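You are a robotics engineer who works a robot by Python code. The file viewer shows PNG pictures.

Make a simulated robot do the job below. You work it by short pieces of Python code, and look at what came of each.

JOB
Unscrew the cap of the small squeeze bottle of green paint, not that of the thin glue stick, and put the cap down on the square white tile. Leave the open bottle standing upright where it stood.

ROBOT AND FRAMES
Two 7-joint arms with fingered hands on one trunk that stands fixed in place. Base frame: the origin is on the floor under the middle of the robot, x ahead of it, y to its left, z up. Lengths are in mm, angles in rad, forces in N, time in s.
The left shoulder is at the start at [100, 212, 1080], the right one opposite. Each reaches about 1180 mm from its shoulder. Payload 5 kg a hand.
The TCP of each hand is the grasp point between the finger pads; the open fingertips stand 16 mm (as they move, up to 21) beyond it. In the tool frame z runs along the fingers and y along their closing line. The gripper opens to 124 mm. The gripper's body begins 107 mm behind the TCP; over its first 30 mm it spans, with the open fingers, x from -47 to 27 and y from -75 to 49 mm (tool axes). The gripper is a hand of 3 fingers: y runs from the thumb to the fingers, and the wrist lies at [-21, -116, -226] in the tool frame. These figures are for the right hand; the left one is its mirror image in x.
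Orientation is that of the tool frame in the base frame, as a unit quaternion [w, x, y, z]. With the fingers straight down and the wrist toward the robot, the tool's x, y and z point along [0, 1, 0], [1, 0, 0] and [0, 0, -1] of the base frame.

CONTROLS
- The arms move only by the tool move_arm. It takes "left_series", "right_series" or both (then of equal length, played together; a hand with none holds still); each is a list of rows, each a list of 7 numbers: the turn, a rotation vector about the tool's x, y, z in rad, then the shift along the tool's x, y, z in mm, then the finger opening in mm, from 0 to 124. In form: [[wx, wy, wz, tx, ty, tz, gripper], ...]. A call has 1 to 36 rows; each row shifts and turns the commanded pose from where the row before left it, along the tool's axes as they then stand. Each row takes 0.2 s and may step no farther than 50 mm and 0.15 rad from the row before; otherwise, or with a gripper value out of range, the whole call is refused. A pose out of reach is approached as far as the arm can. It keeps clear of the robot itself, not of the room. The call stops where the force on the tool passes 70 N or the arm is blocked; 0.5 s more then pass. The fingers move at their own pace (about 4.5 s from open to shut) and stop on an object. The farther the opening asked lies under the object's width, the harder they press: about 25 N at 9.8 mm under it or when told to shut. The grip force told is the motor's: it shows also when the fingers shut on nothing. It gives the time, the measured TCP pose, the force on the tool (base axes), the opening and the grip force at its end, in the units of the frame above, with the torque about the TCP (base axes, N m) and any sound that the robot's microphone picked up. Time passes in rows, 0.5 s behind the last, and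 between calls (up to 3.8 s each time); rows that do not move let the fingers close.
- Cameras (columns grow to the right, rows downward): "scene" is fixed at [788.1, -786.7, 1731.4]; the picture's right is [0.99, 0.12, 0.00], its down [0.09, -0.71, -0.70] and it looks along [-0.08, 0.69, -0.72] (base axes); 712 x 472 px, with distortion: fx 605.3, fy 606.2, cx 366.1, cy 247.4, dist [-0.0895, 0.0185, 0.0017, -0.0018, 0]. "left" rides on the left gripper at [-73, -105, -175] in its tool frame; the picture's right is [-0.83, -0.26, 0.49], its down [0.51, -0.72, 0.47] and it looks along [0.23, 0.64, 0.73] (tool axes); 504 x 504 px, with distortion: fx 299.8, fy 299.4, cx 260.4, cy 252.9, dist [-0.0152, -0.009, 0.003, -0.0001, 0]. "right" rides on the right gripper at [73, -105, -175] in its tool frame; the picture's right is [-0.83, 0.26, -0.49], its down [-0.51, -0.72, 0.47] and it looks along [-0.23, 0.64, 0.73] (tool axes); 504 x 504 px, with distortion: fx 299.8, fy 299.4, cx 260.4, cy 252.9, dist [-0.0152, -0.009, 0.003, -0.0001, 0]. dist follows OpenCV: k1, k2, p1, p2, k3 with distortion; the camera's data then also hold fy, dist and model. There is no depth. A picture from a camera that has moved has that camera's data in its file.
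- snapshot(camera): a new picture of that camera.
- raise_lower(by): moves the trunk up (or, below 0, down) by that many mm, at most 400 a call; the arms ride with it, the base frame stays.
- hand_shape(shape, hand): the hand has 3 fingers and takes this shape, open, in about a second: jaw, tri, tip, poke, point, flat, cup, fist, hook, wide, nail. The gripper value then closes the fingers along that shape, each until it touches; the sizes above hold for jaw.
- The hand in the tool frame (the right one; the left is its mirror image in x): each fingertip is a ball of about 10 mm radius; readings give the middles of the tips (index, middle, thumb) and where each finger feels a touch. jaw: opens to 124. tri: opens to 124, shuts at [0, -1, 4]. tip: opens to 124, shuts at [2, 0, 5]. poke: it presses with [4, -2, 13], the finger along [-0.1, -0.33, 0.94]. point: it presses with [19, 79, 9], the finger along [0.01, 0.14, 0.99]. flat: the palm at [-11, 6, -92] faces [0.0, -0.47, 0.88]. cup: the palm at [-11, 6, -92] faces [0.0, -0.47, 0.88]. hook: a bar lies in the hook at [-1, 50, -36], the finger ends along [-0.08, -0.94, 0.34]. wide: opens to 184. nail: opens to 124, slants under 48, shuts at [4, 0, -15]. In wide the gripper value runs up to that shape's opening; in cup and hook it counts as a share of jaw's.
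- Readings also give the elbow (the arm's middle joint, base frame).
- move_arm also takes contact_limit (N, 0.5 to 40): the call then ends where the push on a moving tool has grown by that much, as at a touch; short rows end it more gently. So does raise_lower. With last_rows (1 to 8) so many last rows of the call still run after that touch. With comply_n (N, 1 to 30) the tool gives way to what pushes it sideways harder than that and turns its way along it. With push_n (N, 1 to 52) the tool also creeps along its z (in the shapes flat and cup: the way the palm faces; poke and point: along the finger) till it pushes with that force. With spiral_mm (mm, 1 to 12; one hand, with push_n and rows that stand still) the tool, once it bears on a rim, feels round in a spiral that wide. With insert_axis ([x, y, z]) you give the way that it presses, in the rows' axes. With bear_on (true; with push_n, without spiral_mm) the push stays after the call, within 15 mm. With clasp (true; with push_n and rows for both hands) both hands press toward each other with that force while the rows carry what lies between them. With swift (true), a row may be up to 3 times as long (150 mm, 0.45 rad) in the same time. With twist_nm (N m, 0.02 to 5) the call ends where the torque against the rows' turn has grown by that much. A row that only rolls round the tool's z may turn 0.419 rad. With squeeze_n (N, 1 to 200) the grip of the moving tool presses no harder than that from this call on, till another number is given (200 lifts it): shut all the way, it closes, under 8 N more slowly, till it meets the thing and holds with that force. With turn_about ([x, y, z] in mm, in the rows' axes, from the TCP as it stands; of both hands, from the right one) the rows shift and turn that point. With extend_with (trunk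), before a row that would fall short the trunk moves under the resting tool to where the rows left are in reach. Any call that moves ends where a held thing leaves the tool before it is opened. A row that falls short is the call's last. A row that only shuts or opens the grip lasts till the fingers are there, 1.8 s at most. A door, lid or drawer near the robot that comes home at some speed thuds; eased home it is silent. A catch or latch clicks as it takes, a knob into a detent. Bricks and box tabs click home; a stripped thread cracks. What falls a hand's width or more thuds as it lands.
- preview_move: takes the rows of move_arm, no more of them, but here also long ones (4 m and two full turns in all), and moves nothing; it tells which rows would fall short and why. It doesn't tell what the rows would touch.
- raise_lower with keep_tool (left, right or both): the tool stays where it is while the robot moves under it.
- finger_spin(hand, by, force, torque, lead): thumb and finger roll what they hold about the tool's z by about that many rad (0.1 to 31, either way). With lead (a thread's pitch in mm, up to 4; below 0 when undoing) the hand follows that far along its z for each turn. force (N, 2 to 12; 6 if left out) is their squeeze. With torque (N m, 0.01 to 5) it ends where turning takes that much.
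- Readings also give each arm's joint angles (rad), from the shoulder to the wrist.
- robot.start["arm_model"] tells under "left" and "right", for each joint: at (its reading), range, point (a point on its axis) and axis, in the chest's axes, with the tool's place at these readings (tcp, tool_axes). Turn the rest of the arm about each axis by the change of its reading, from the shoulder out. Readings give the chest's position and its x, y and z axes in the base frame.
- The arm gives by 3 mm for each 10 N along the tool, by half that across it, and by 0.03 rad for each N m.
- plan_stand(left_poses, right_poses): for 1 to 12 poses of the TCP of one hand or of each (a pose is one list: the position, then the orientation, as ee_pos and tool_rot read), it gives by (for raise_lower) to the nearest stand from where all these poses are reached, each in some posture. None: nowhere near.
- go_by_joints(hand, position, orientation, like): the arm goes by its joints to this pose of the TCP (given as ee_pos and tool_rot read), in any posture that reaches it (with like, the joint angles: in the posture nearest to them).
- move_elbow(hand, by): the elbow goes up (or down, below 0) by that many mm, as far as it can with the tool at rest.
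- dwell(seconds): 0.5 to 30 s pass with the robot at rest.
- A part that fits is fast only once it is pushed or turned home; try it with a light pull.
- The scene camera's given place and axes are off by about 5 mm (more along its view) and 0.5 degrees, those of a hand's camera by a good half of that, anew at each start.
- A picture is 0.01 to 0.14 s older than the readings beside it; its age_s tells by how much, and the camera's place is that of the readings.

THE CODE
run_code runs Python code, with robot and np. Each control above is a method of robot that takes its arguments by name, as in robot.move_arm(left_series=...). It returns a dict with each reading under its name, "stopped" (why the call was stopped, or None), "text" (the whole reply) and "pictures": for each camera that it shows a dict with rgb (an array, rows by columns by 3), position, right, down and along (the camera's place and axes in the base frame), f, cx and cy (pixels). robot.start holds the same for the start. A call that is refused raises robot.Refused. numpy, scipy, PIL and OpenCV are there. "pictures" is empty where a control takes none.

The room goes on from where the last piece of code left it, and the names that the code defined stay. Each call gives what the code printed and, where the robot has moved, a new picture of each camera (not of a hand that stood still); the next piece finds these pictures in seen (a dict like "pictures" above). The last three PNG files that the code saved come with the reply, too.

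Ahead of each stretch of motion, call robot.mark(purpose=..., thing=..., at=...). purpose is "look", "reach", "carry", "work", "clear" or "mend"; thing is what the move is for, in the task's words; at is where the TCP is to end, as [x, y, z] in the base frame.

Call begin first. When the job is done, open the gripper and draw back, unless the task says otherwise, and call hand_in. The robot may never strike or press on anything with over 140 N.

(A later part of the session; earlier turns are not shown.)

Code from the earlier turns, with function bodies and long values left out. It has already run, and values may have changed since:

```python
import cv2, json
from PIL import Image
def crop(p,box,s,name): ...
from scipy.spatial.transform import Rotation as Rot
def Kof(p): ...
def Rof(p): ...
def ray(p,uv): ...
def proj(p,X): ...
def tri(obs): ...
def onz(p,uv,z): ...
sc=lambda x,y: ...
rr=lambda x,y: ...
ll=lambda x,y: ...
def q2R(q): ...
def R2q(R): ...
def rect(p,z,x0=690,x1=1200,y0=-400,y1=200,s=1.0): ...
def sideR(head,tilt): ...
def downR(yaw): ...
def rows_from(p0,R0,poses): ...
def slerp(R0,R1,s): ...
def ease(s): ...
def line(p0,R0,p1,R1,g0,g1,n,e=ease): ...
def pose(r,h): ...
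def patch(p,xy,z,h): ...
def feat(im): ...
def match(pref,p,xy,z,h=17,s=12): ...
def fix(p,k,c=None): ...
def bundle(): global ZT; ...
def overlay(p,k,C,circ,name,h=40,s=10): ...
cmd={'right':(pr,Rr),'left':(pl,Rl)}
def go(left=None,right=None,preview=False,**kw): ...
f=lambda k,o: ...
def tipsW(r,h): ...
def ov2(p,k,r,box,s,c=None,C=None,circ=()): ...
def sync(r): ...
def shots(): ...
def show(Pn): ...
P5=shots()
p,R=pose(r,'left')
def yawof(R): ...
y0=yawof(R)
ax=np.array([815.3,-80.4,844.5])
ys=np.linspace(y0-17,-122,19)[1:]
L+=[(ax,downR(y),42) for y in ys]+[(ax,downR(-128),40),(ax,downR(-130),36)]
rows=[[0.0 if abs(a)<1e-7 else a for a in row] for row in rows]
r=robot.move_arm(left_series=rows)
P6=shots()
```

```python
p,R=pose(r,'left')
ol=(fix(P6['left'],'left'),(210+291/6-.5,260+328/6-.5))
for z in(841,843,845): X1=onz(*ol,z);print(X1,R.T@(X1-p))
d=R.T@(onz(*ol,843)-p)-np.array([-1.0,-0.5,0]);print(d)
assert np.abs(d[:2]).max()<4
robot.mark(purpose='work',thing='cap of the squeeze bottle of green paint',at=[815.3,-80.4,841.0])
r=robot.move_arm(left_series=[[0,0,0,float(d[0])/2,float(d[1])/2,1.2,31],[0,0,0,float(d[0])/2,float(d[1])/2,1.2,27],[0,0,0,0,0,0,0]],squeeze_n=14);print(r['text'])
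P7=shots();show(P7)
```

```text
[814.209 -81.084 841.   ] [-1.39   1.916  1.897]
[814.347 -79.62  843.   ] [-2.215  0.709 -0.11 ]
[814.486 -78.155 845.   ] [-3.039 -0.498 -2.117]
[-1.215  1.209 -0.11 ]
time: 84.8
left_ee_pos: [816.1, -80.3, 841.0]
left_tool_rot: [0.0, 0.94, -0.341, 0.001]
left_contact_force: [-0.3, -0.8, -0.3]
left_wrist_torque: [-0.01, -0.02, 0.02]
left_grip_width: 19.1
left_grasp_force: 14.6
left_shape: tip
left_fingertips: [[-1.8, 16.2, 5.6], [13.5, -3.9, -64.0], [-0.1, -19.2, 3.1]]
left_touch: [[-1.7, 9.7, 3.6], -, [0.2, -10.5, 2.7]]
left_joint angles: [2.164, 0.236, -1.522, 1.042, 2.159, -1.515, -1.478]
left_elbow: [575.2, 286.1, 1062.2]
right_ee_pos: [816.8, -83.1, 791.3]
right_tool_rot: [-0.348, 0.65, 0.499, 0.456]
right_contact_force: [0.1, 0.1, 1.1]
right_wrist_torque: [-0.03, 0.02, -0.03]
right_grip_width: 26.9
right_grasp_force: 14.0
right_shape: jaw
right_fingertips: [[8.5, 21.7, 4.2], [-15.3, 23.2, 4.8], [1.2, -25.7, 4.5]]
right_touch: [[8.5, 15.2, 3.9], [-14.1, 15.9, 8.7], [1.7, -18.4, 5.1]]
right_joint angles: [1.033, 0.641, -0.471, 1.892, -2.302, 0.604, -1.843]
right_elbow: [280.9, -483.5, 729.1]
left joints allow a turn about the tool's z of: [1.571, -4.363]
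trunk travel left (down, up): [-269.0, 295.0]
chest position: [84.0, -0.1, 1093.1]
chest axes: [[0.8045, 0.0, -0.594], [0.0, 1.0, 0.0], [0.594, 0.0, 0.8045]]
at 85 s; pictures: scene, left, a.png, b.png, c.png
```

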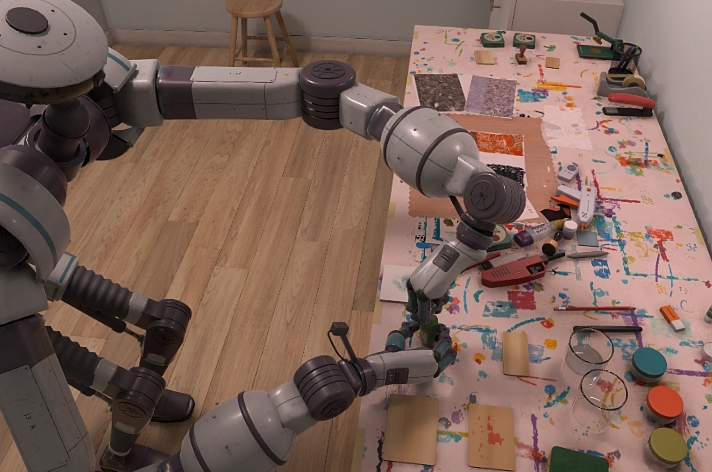

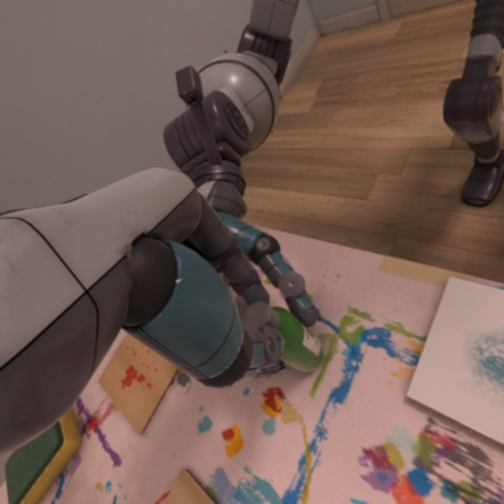

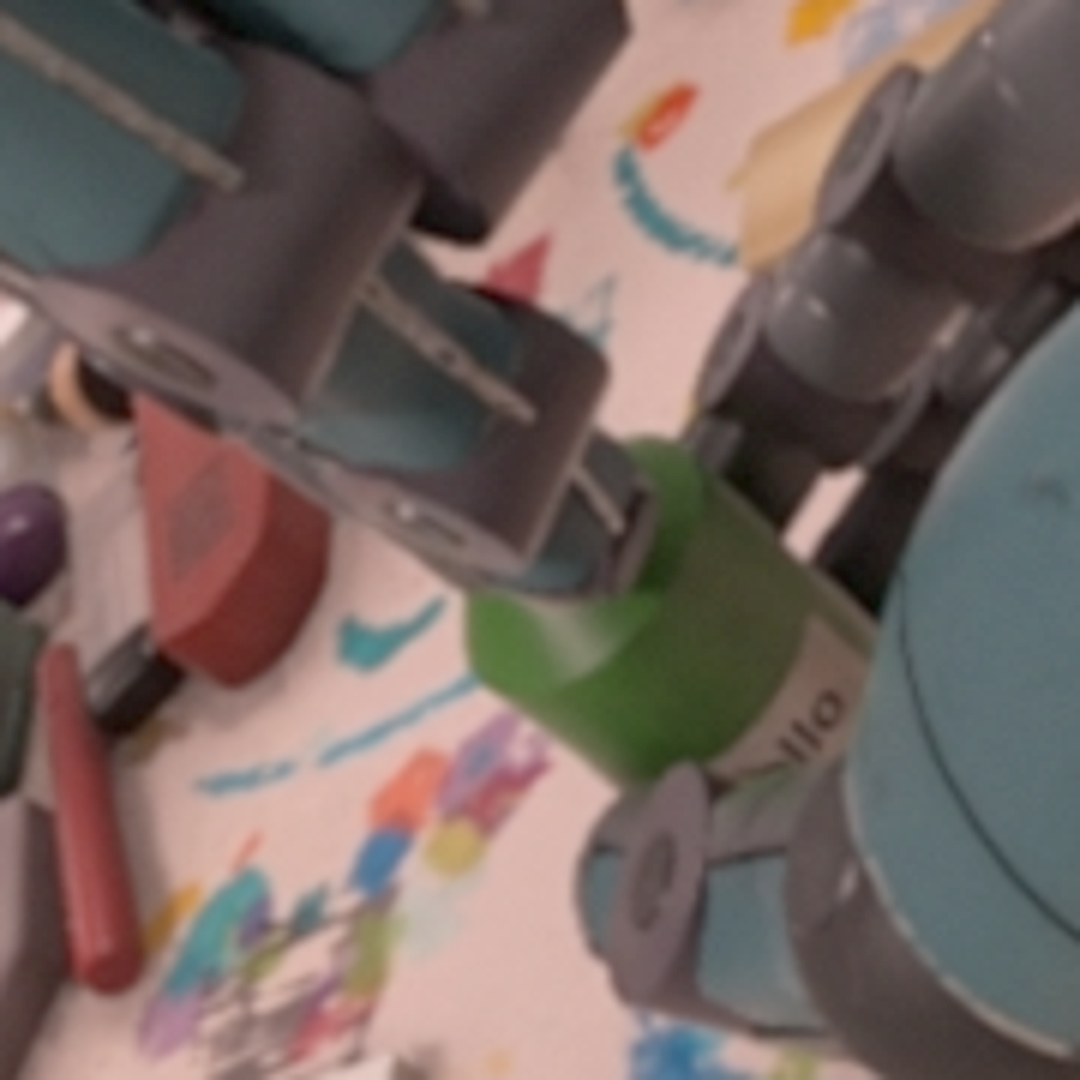

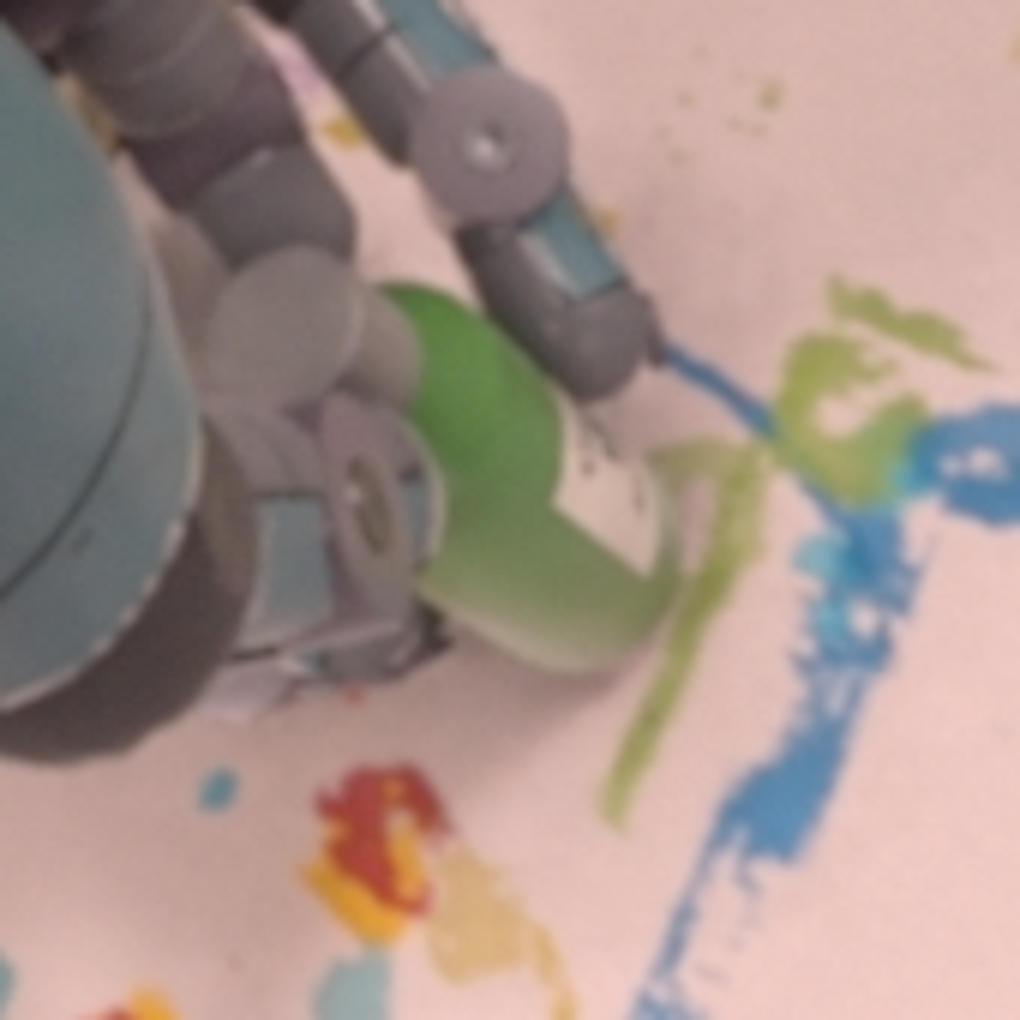

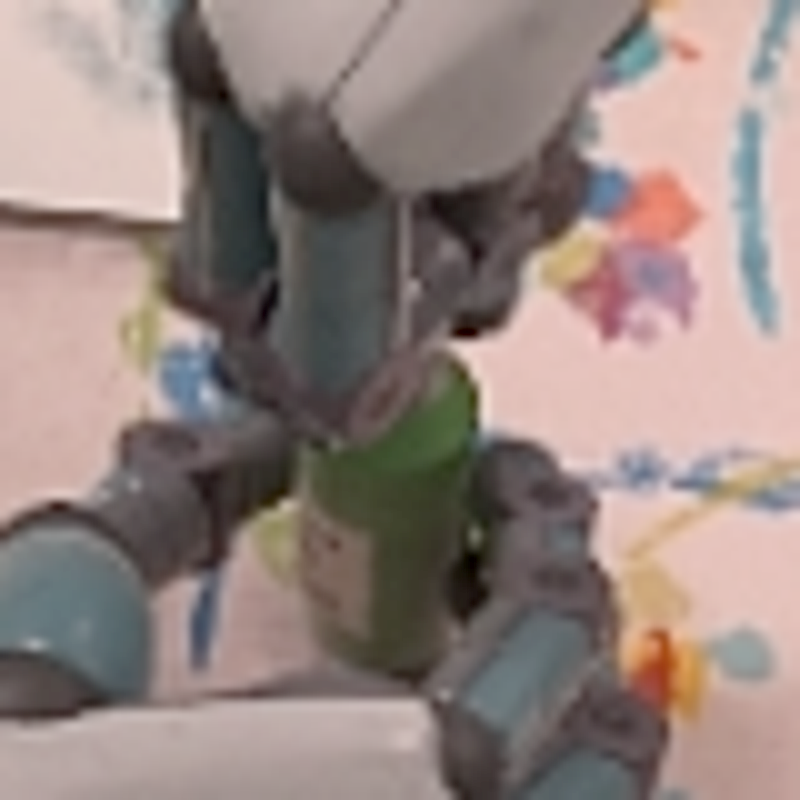

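```python
def stroke(n=18,da=0.135,lead=3.0):
    a=[da/2]+[da]*n+[da/2]
    return [[0,0,-x,0,0,-lead*x/(2*np.pi),0] for x in a]
r=robot.move_arm(left_series=stroke(),twist_nm=0.15,turn_about=[-0.9,-0.6,0]);print(r['text']);print(yawof(pose(r,'left')[1]))
P8=shots();show(P8)
```

```text
time: 90.3
left_ee_pos: [814.1, -77.1, 843.7]
left_tool_rot: [0.004, 0.631, 0.775, -0.003]
left_contact_force: [-0.4, -2.0, -0.1]
left_wrist_torque: [-0.01, 0.0, 0.05]
left_grip_width: 1.8
left_grasp_force: 13.4
left_shape: tip
left_fingertips: [[-3.9, 3.6, 4.1], [12.0, -4.9, -66.4], [-0.1, -9.1, 1.8]]
left_joint angles: [2.527, 0.284, -1.997, 1.696, 1.166, -1.241, 1.74]
left_elbow: [548.0, 313.0, 1213.6]
right_ee_pos: [816.0, -80.7, 794.5]
right_tool_rot: [-0.349, 0.649, 0.499, 0.455]
right_contact_force: [0.3, 1.8, 1.7]
right_wrist_torque: [-0.08, 0.05, 0.02]
right_grip_width: 27.7
right_grasp_force: 14.0
right_shape: jaw
right_fingertips: [[8.1, 21.8, 4.4], [-13.9, 24.0, 4.4], [-1.6, -25.5, 3.6]]
right_touch: [[7.1, 14.9, 4.6], [-15.3, 15.8, 6.4], [-0.8, -18.6, 5.2]]
right_joint angles: [1.035, 0.637, -0.469, 1.899, -2.311, 0.614, -1.836]
right_elbow: [284.7, -483.2, 729.7]
left joints allow a turn about the tool's z of: [4.014, -1.92]
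trunk travel left (down, up): [-269.0, 295.0]
chest position: [83.8, -0.0, 1092.8]
chest axes: [[0.8044, -0.0001, -0.594], [0.0, 1.0, -0.0001], [0.594, 0.0001, 0.8044]]
stopped in row 19 (left hand): the held thing left the tool; the commanded pose is now the measured one
11.695596772882709
at 90 s; pictures: scene, left, a.png, b.png, c.png
```

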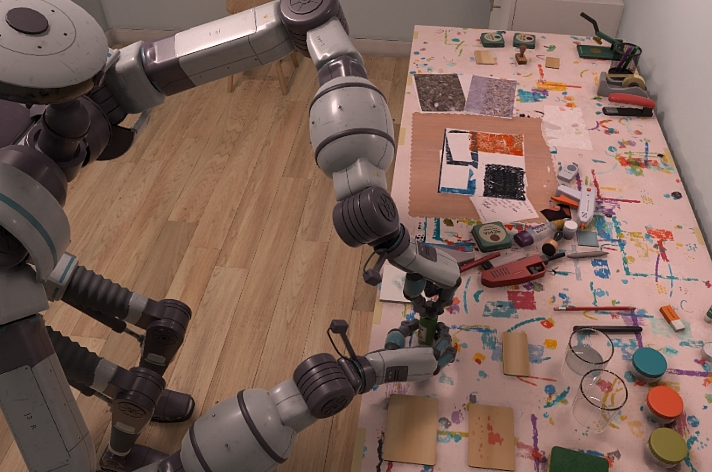

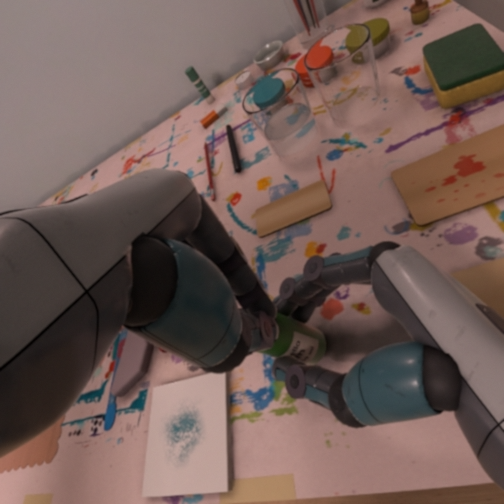

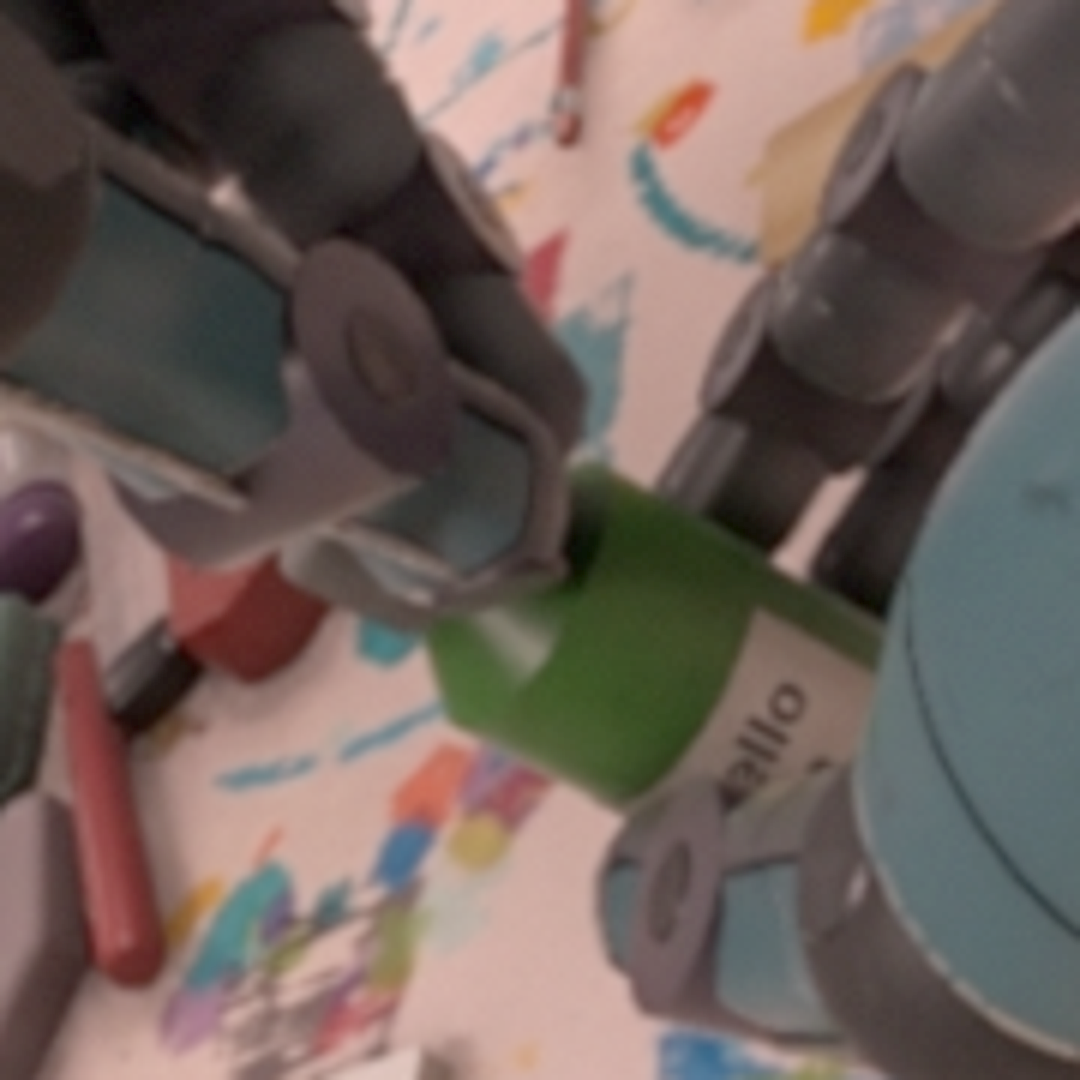

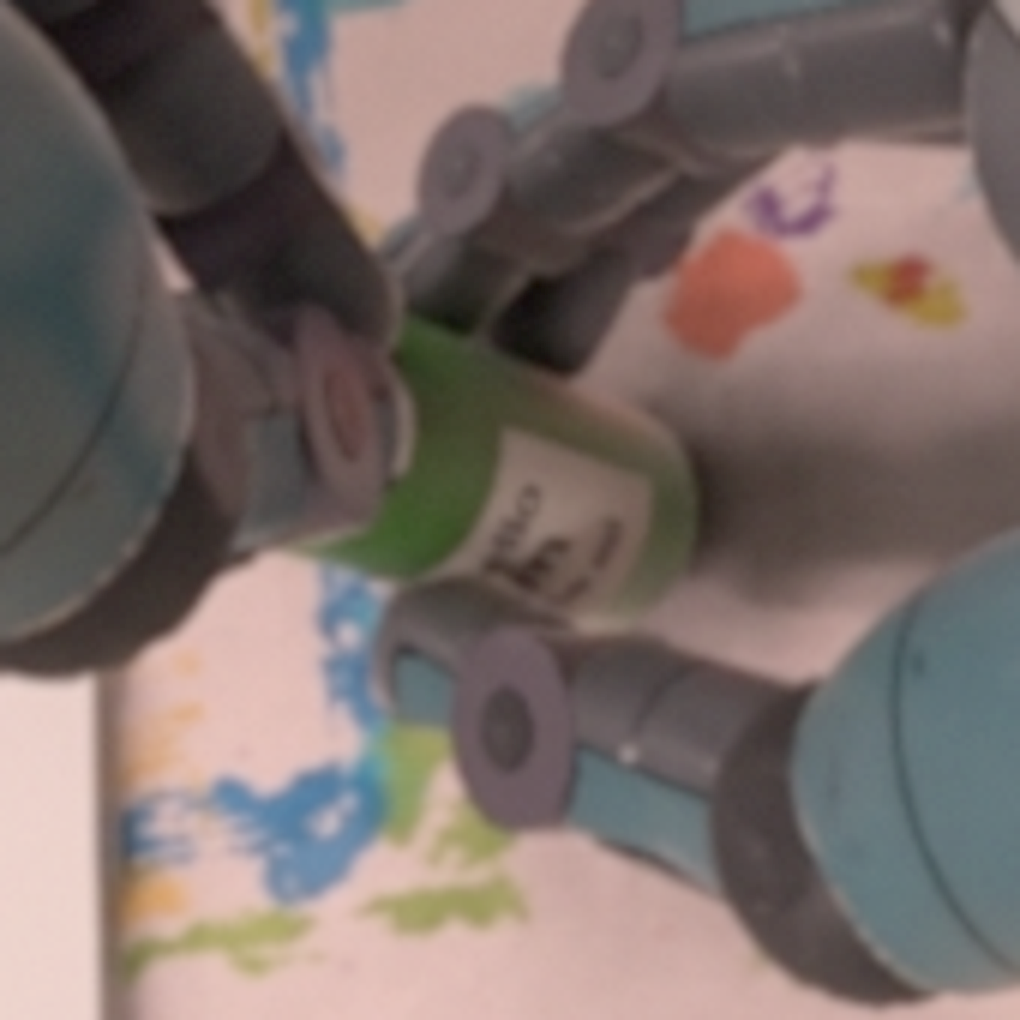

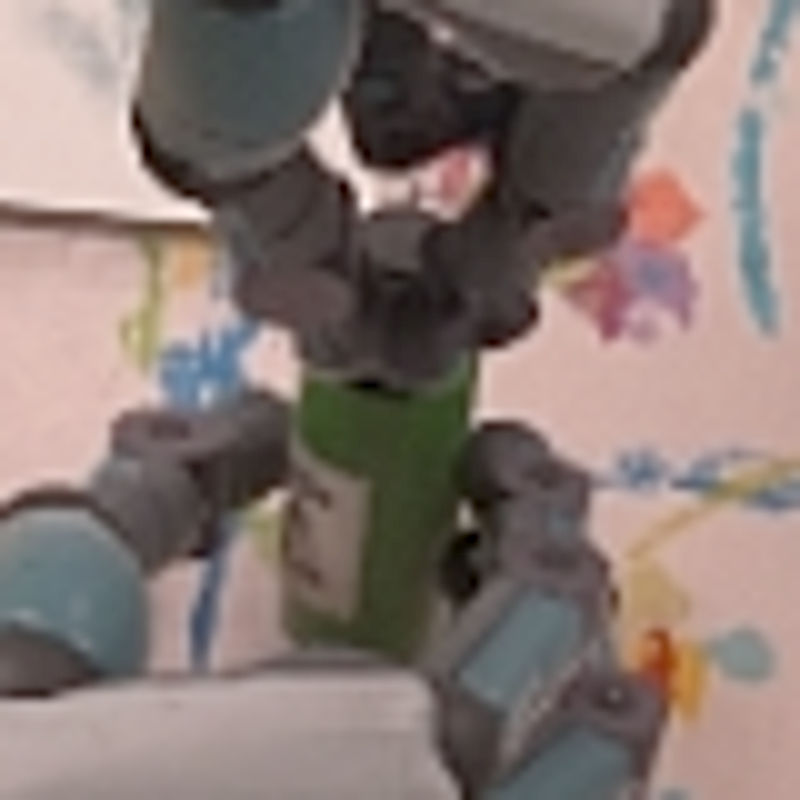

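```python
p,R=pose(r,'left');cmd['left']=(p,R);y0=yawof(R)
tgt=np.array([815,-76,878.])
robot.mark(purpose='mend',thing='cap of the squeeze bottle of green paint',at=[float(a) for a in tgt])
L=[(p,R,48)]+[(p+(tgt-p)*s,downR(y0-dy),g) for s,dy,g in((.15,0,52),(.4,2,57),(.7,7,62),(.9,14,67),(1,22,72),(1,30,77),(1,38,82),(1,45,87),(1,48,92))]
r=go(left=L)
P9=shots();show(P9)
```

```text
time: 93.6
left_ee_pos: [815.9, -77.7, 879.6]
left_tool_rot: [0.001, 0.893, 0.451, 0.004]
left_contact_force: [0.3, 0.6, 0.3]
left_wrist_torque: [-0.01, -0.03, 0.0]
left_grip_width: 93.7
left_grasp_force: 0.1
left_shape: tip
left_fingertips: [[0.3, 55.3, 5.2], [11.7, -4.3, -57.0], [-0.3, -56.1, 4.1]]
left_joint angles: [2.501, 0.452, -1.916, 1.684, 1.381, -0.806, 0.742]
left_elbow: [531.2, 388.5, 1197.1]
right_ee_pos: [815.5, -81.5, 792.8]
right_tool_rot: [-0.348, 0.65, 0.499, 0.456]
right_contact_force: [-1.7, -1.3, -0.7]
right_wrist_torque: [0.01, -0.02, 0.02]
right_grip_width: 27.7
right_grasp_force: 14.4
right_shape: jaw
right_fingertips: [[8.1, 21.8, 4.4], [-15.5, 22.9, 4.0], [0.4, -25.8, 4.0]]
right_touch: [[8.4, 15.0, 3.9], [-15.7, 16.3, 6.3], [0.0, -18.4, 4.6]]
right_joint angles: [1.033, 0.637, -0.471, 1.895, -2.309, 0.609, -1.838]
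right_elbow: [281.9, -483.5, 731.4]
left joints allow a turn about the tool's z of: [3.142, -2.793]
trunk travel left (down, up): [-269.0, 295.0]
chest position: [84.1, -0.3, 1092.8]
chest axes: [[0.8046, 0.0002, -0.5938], [-0.0001, 1.0, 0.0002], [0.5938, -0.0001, 0.8046]]
at 94 s; pictures: scene, left, a.png, b.png, c.png
```

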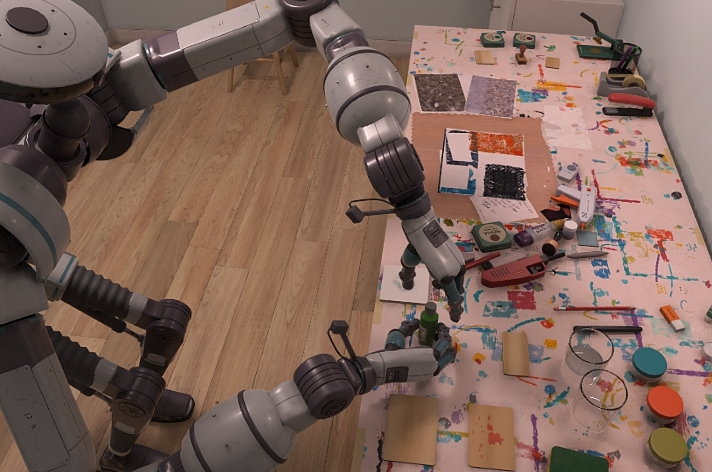

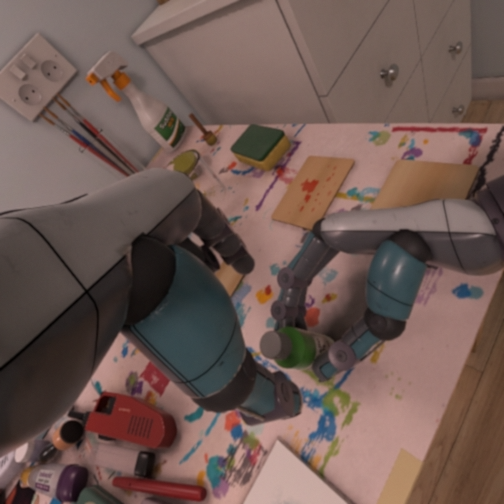

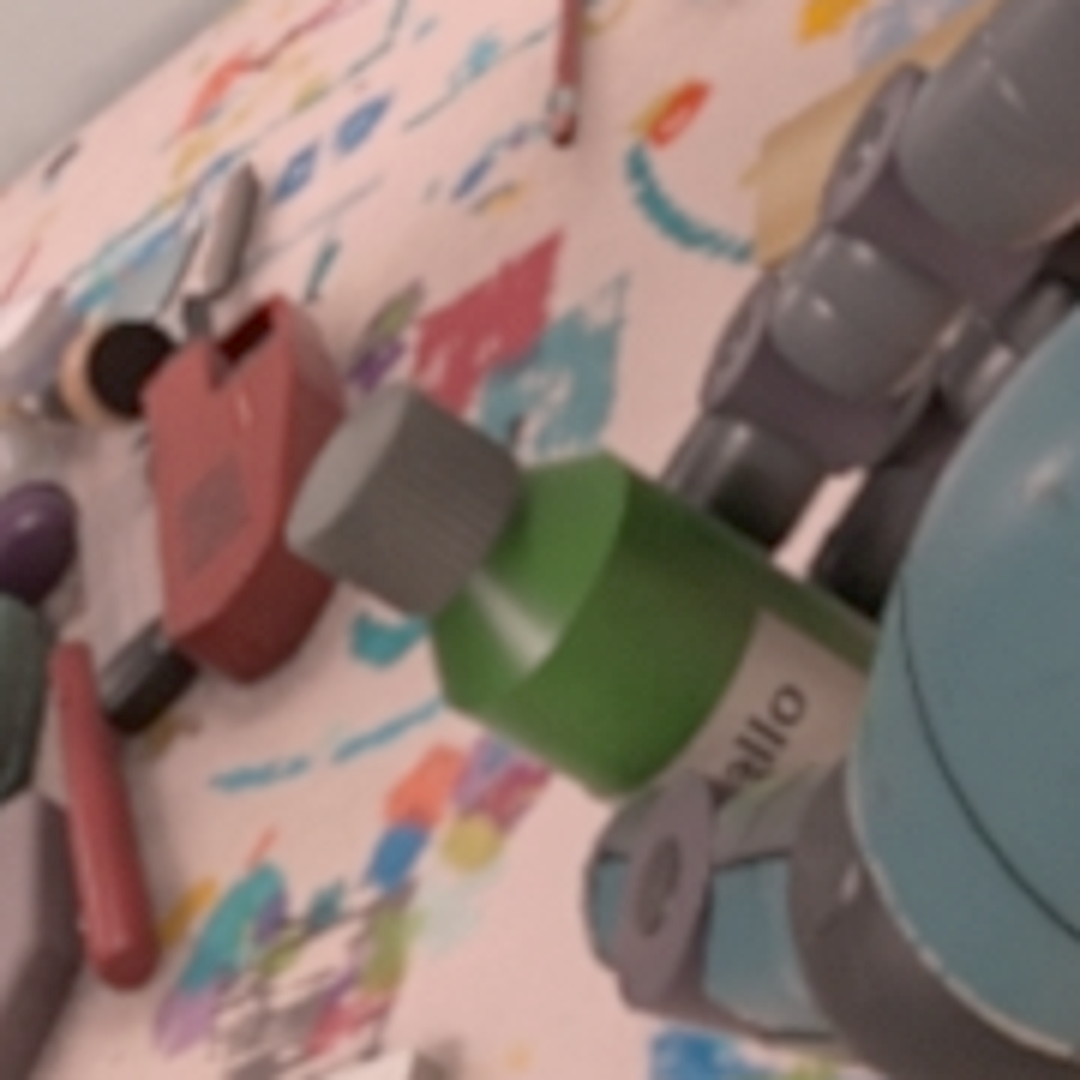

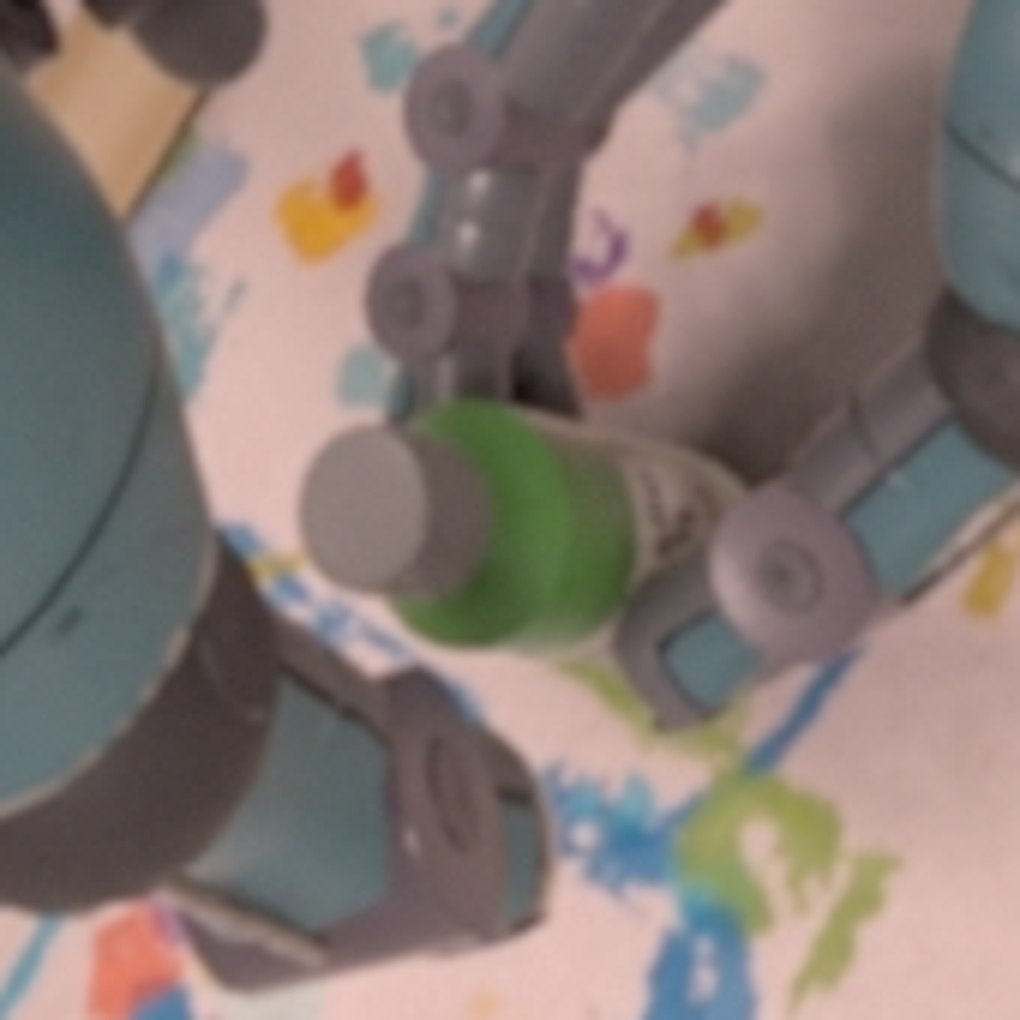

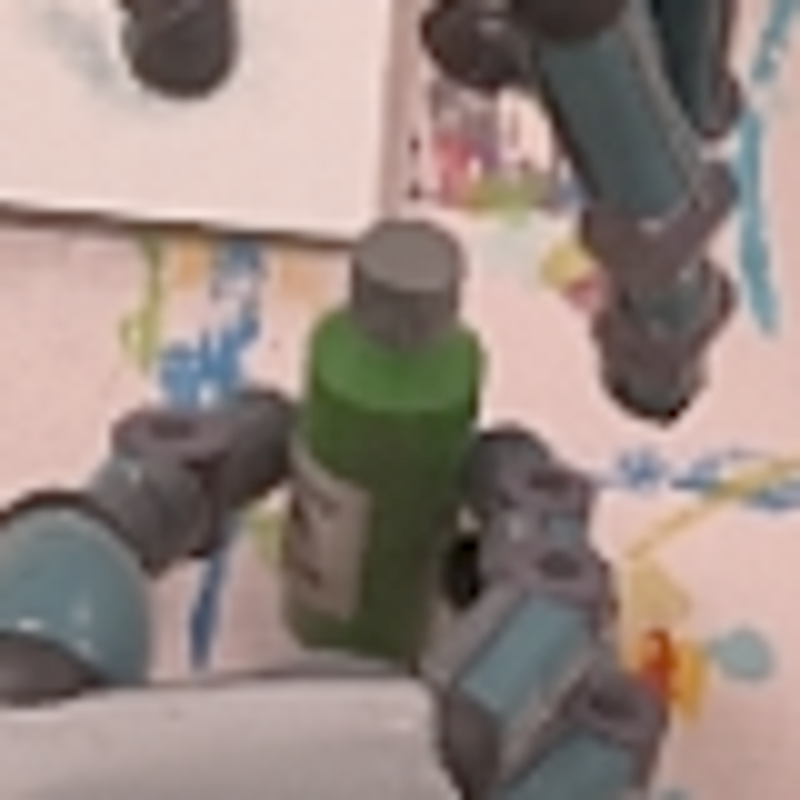

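```python
fr,fl,fs=[fix(P9[k],k) for k in('right','left','scene')]
A=lambda x,y:(140+x/6-.5,200+y/6-.5);Bq=lambda x,y:(210+x/6-.5,260+y/6-.5);Cq=lambda x,y:(390+x/10-.5,280+y/10-.5)
top,e=tri([(fr,A(352,468)),(fl,Bq(363,508)),(fs,Cq(408,255))]);print(top,e)
sh,e=tri([(fr,A(527,578)),(fl,Bq(474,522)),(fs,Cq(396,358))]);print(sh,e)
pr,Rr=pose(r,'right');piv=pr+Rr@np.array([0,-1.4,4.6]);print(piv)
u=(top-piv)/np.linalg.norm(top-piv);print(u,np.degrees(np.arccos(u[2])),np.linalg.norm(top-piv),np.linalg.norm(top-sh))
def ov3(p,k,top,u,box,s,circ=((10.5,0),(10.5,15.5),(16.6,24),(16.6,91.5))):
    p=fix(p,k)
    im=np.array(Image.fromarray(np.asarray(p['rgb']).astype(np.uint8)).crop(box).resize(((box[2]-box[0])*s,(box[3]-box[1])*s),Image.BICUBIC))
    im=np.clip(255*(im/220.)**0.7,0,255).astype(np.uint8)
    a=np.linspace(0,2*np.pi,60);e1=np.cross(u,[1,0,0]);e1/=np.linalg.norm(e1);e2=np.cross(u,e1)
    for rad,d in circ:
        uv=(proj(p,top-d*u+rad*(np.outer(np.cos(a),e1)+np.outer(np.sin(a),e2)))-box[:2]+.5)*s
        cv2.polylines(im,[uv.astype(np.int32)],True,(0,255,255),1)
    return im
Image.fromarray(np.concatenate([ov3(P9['right'],'right',top,u,(180,250,300,370),5),ov3(P9['left'],'left',top,u,(240,290,360,410),5),ov3(P9['scene'],'scene',top,u,(400,295,460,355),10)],1)).save('a.png')
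r=robot.hand_shape(shape='tri',hand='left');print(r['text'])
```

```text
[815.989 -64.448 843.784] [array([-2.3,  1.5]), array([ 0.2, -0.9]), array([0.4, 0.5])]
[814.908 -69.902 819.963] [array([-1.1,  1.8]), array([-1. , -1.3]), array([-0.1,  0.3])]
[815.277 -76.964 791.222]
[0.013 0.232 0.973] 13.41355502038475 54.03674133260964 24.461339678800197
time: 94.5
left_ee_pos: [816.1, -77.6, 879.2]
left_tool_rot: [0.0, 0.892, 0.451, 0.002]
left_contact_force: [-0.8, -0.2, 0.3]
left_wrist_torque: [0.02, 0.02, 0.01]
left_grip_width: 114.3
left_grasp_force: 0.0
left_shape: tri
left_fingertips: [[-12.2, 67.2, 5.3], [12.9, 63.9, 5.1], [0.5, -72.3, 1.1]]
left_joint angles: [2.501, 0.45, -1.916, 1.684, 1.381, -0.806, 0.744]
left_elbow: [531.2, 388.5, 1197.1]
right_ee_pos: [815.6, -81.3, 792.7]
right_tool_rot: [-0.348, 0.65, 0.499, 0.456]
right_contact_force: [0.7, 0.5, 0.1]
right_wrist_torque: [-0.02, 0.0, -0.02]
right_grip_width: 27.7
right_grasp_force: 13.9
right_shape: jaw
right_fingertips: [[8.1, 21.8, 4.4], [-15.5, 22.9, 4.0], [0.4, -25.8, 4.0]]
right_touch: [[7.8, 15.1, 4.2], [-14.8, 15.8, 7.1], [-0.3, -18.2, 4.1]]
right_joint angles: [1.033, 0.637, -0.471, 1.895, -2.309, 0.609, -1.838]
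right_elbow: [281.9, -483.5, 731.4]
trunk travel left (down, up): [-269.0, 295.0]
chest position: [84.3, -0.1, 1092.8]
chest axes: [[0.8045, 0.0, -0.594], [0.0, 1.0, 0.0], [0.594, 0.0, 0.8045]]
at 95 s; pictures: scene, left, a.png
```

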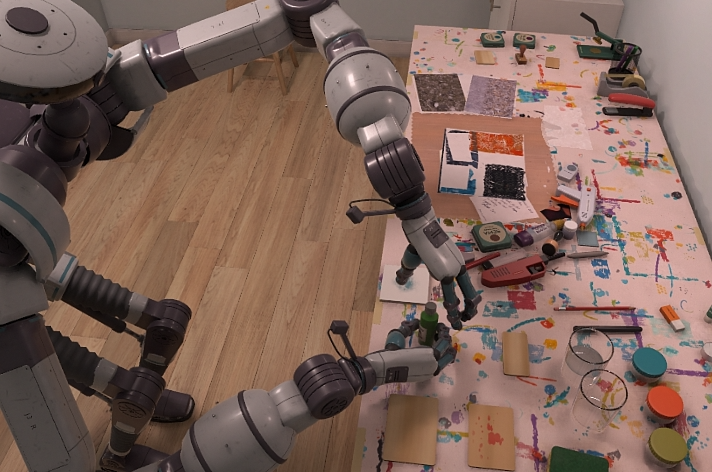

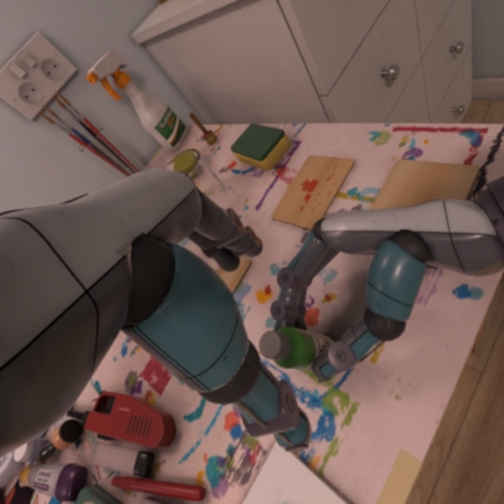

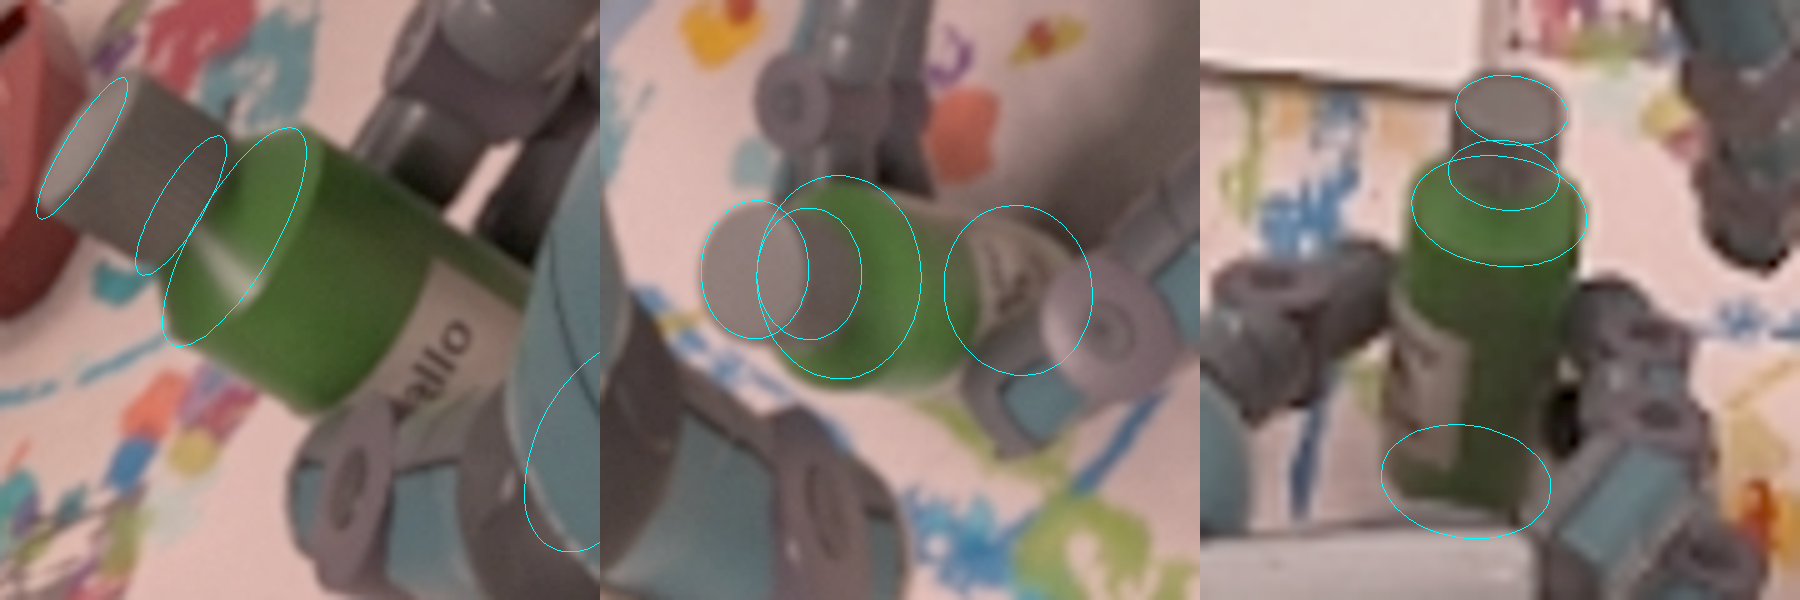

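```python
def align(u):
    v=np.cross([0,0,1],u);return Rot.from_rotvec(v/np.linalg.norm(v)*np.arccos(u[2])).as_matrix()
p,R=pose(r,'left');cmd['left']=(p,R)
top=np.array([815.8,-64.7,843.8])
Rt=align(u)@downR(-120)
pt=top-3.0*u-1.0*Rt[:,1]
L=[]
n=18
for i in range(1,n+1):
    s=ease(min(1,i/16));s2=ease(max(0,(i-9)/9))
    L.append((p+(pt+32*u-p)*ease(min(1,i/11))-32*u*s2,slerp(R,Rt,s),max(36,114-5.5*i)))
t=go(left=L,preview=True)['text'];print(t)
assert 'every row is in reach' in t
robot.mark(purpose='mend',thing='cap of the squeeze bottle of green paint',at=[float(a) for a in pt])
r=go(left=L);print(pt)
P10=shots();show(P10)
```

```text
every row is in reach
left fingertips at the last pose, as now bent (base frame): [[773.0, -115.0, 847.0], [791.0, -130.0, 851.0], [852.0, -4.0, 823.0]]
time: 98.6
left_ee_pos: [816.0, -62.5, 839.4]
left_tool_rot: [0.116, 0.959, -0.258, 0.023]
left_contact_force: [0.2, -0.2, -0.8]
left_wrist_torque: [0.04, 0.0, -0.01]
left_grip_width: 37.1
left_grasp_force: 0.1
left_shape: tri
left_fingertips: [[-11.9, 26.8, 5.2], [12.0, 26.3, 3.8], [0.3, -29.0, 3.3]]
left_joint angles: [2.073, 0.384, -1.421, 1.162, 2.243, -1.342, -1.45]
left_elbow: [554.8, 355.3, 1026.4]
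right_ee_pos: [815.7, -81.4, 792.5]
right_tool_rot: [-0.349, 0.65, 0.498, 0.456]
right_contact_force: [1.1, 0.8, -0.5]
right_wrist_torque: [-0.01, -0.01, -0.03]
right_grip_width: 27.6
right_grasp_force: 14.2
right_shape: jaw
right_fingertips: [[8.1, 21.8, 4.4], [-15.5, 22.9, 4.0], [0.4, -25.8, 4.0]]
right_touch: [[7.6, 15.0, 4.5], [-14.7, 15.1, 7.6], [1.7, -18.2, 5.2]]
right_joint angles: [1.035, 0.637, -0.469, 1.897, -2.309, 0.611, -1.838]
right_elbow: [282.4, -481.2, 730.3]
left joints allow a turn about the tool's z of: [1.745, -1.222]
trunk travel left (down, up): [-269.0, 295.0]
chest position: [84.4, -0.9, 1091.4]
chest axes: [[0.804, 0.0, -0.5946], [0.0, 1.0, 0.0], [0.5946, 0.0, 0.804]]
[816.259 -64.553 840.675]
at 99 s; pictures: scene, left, a.png, b.png, c.png
```

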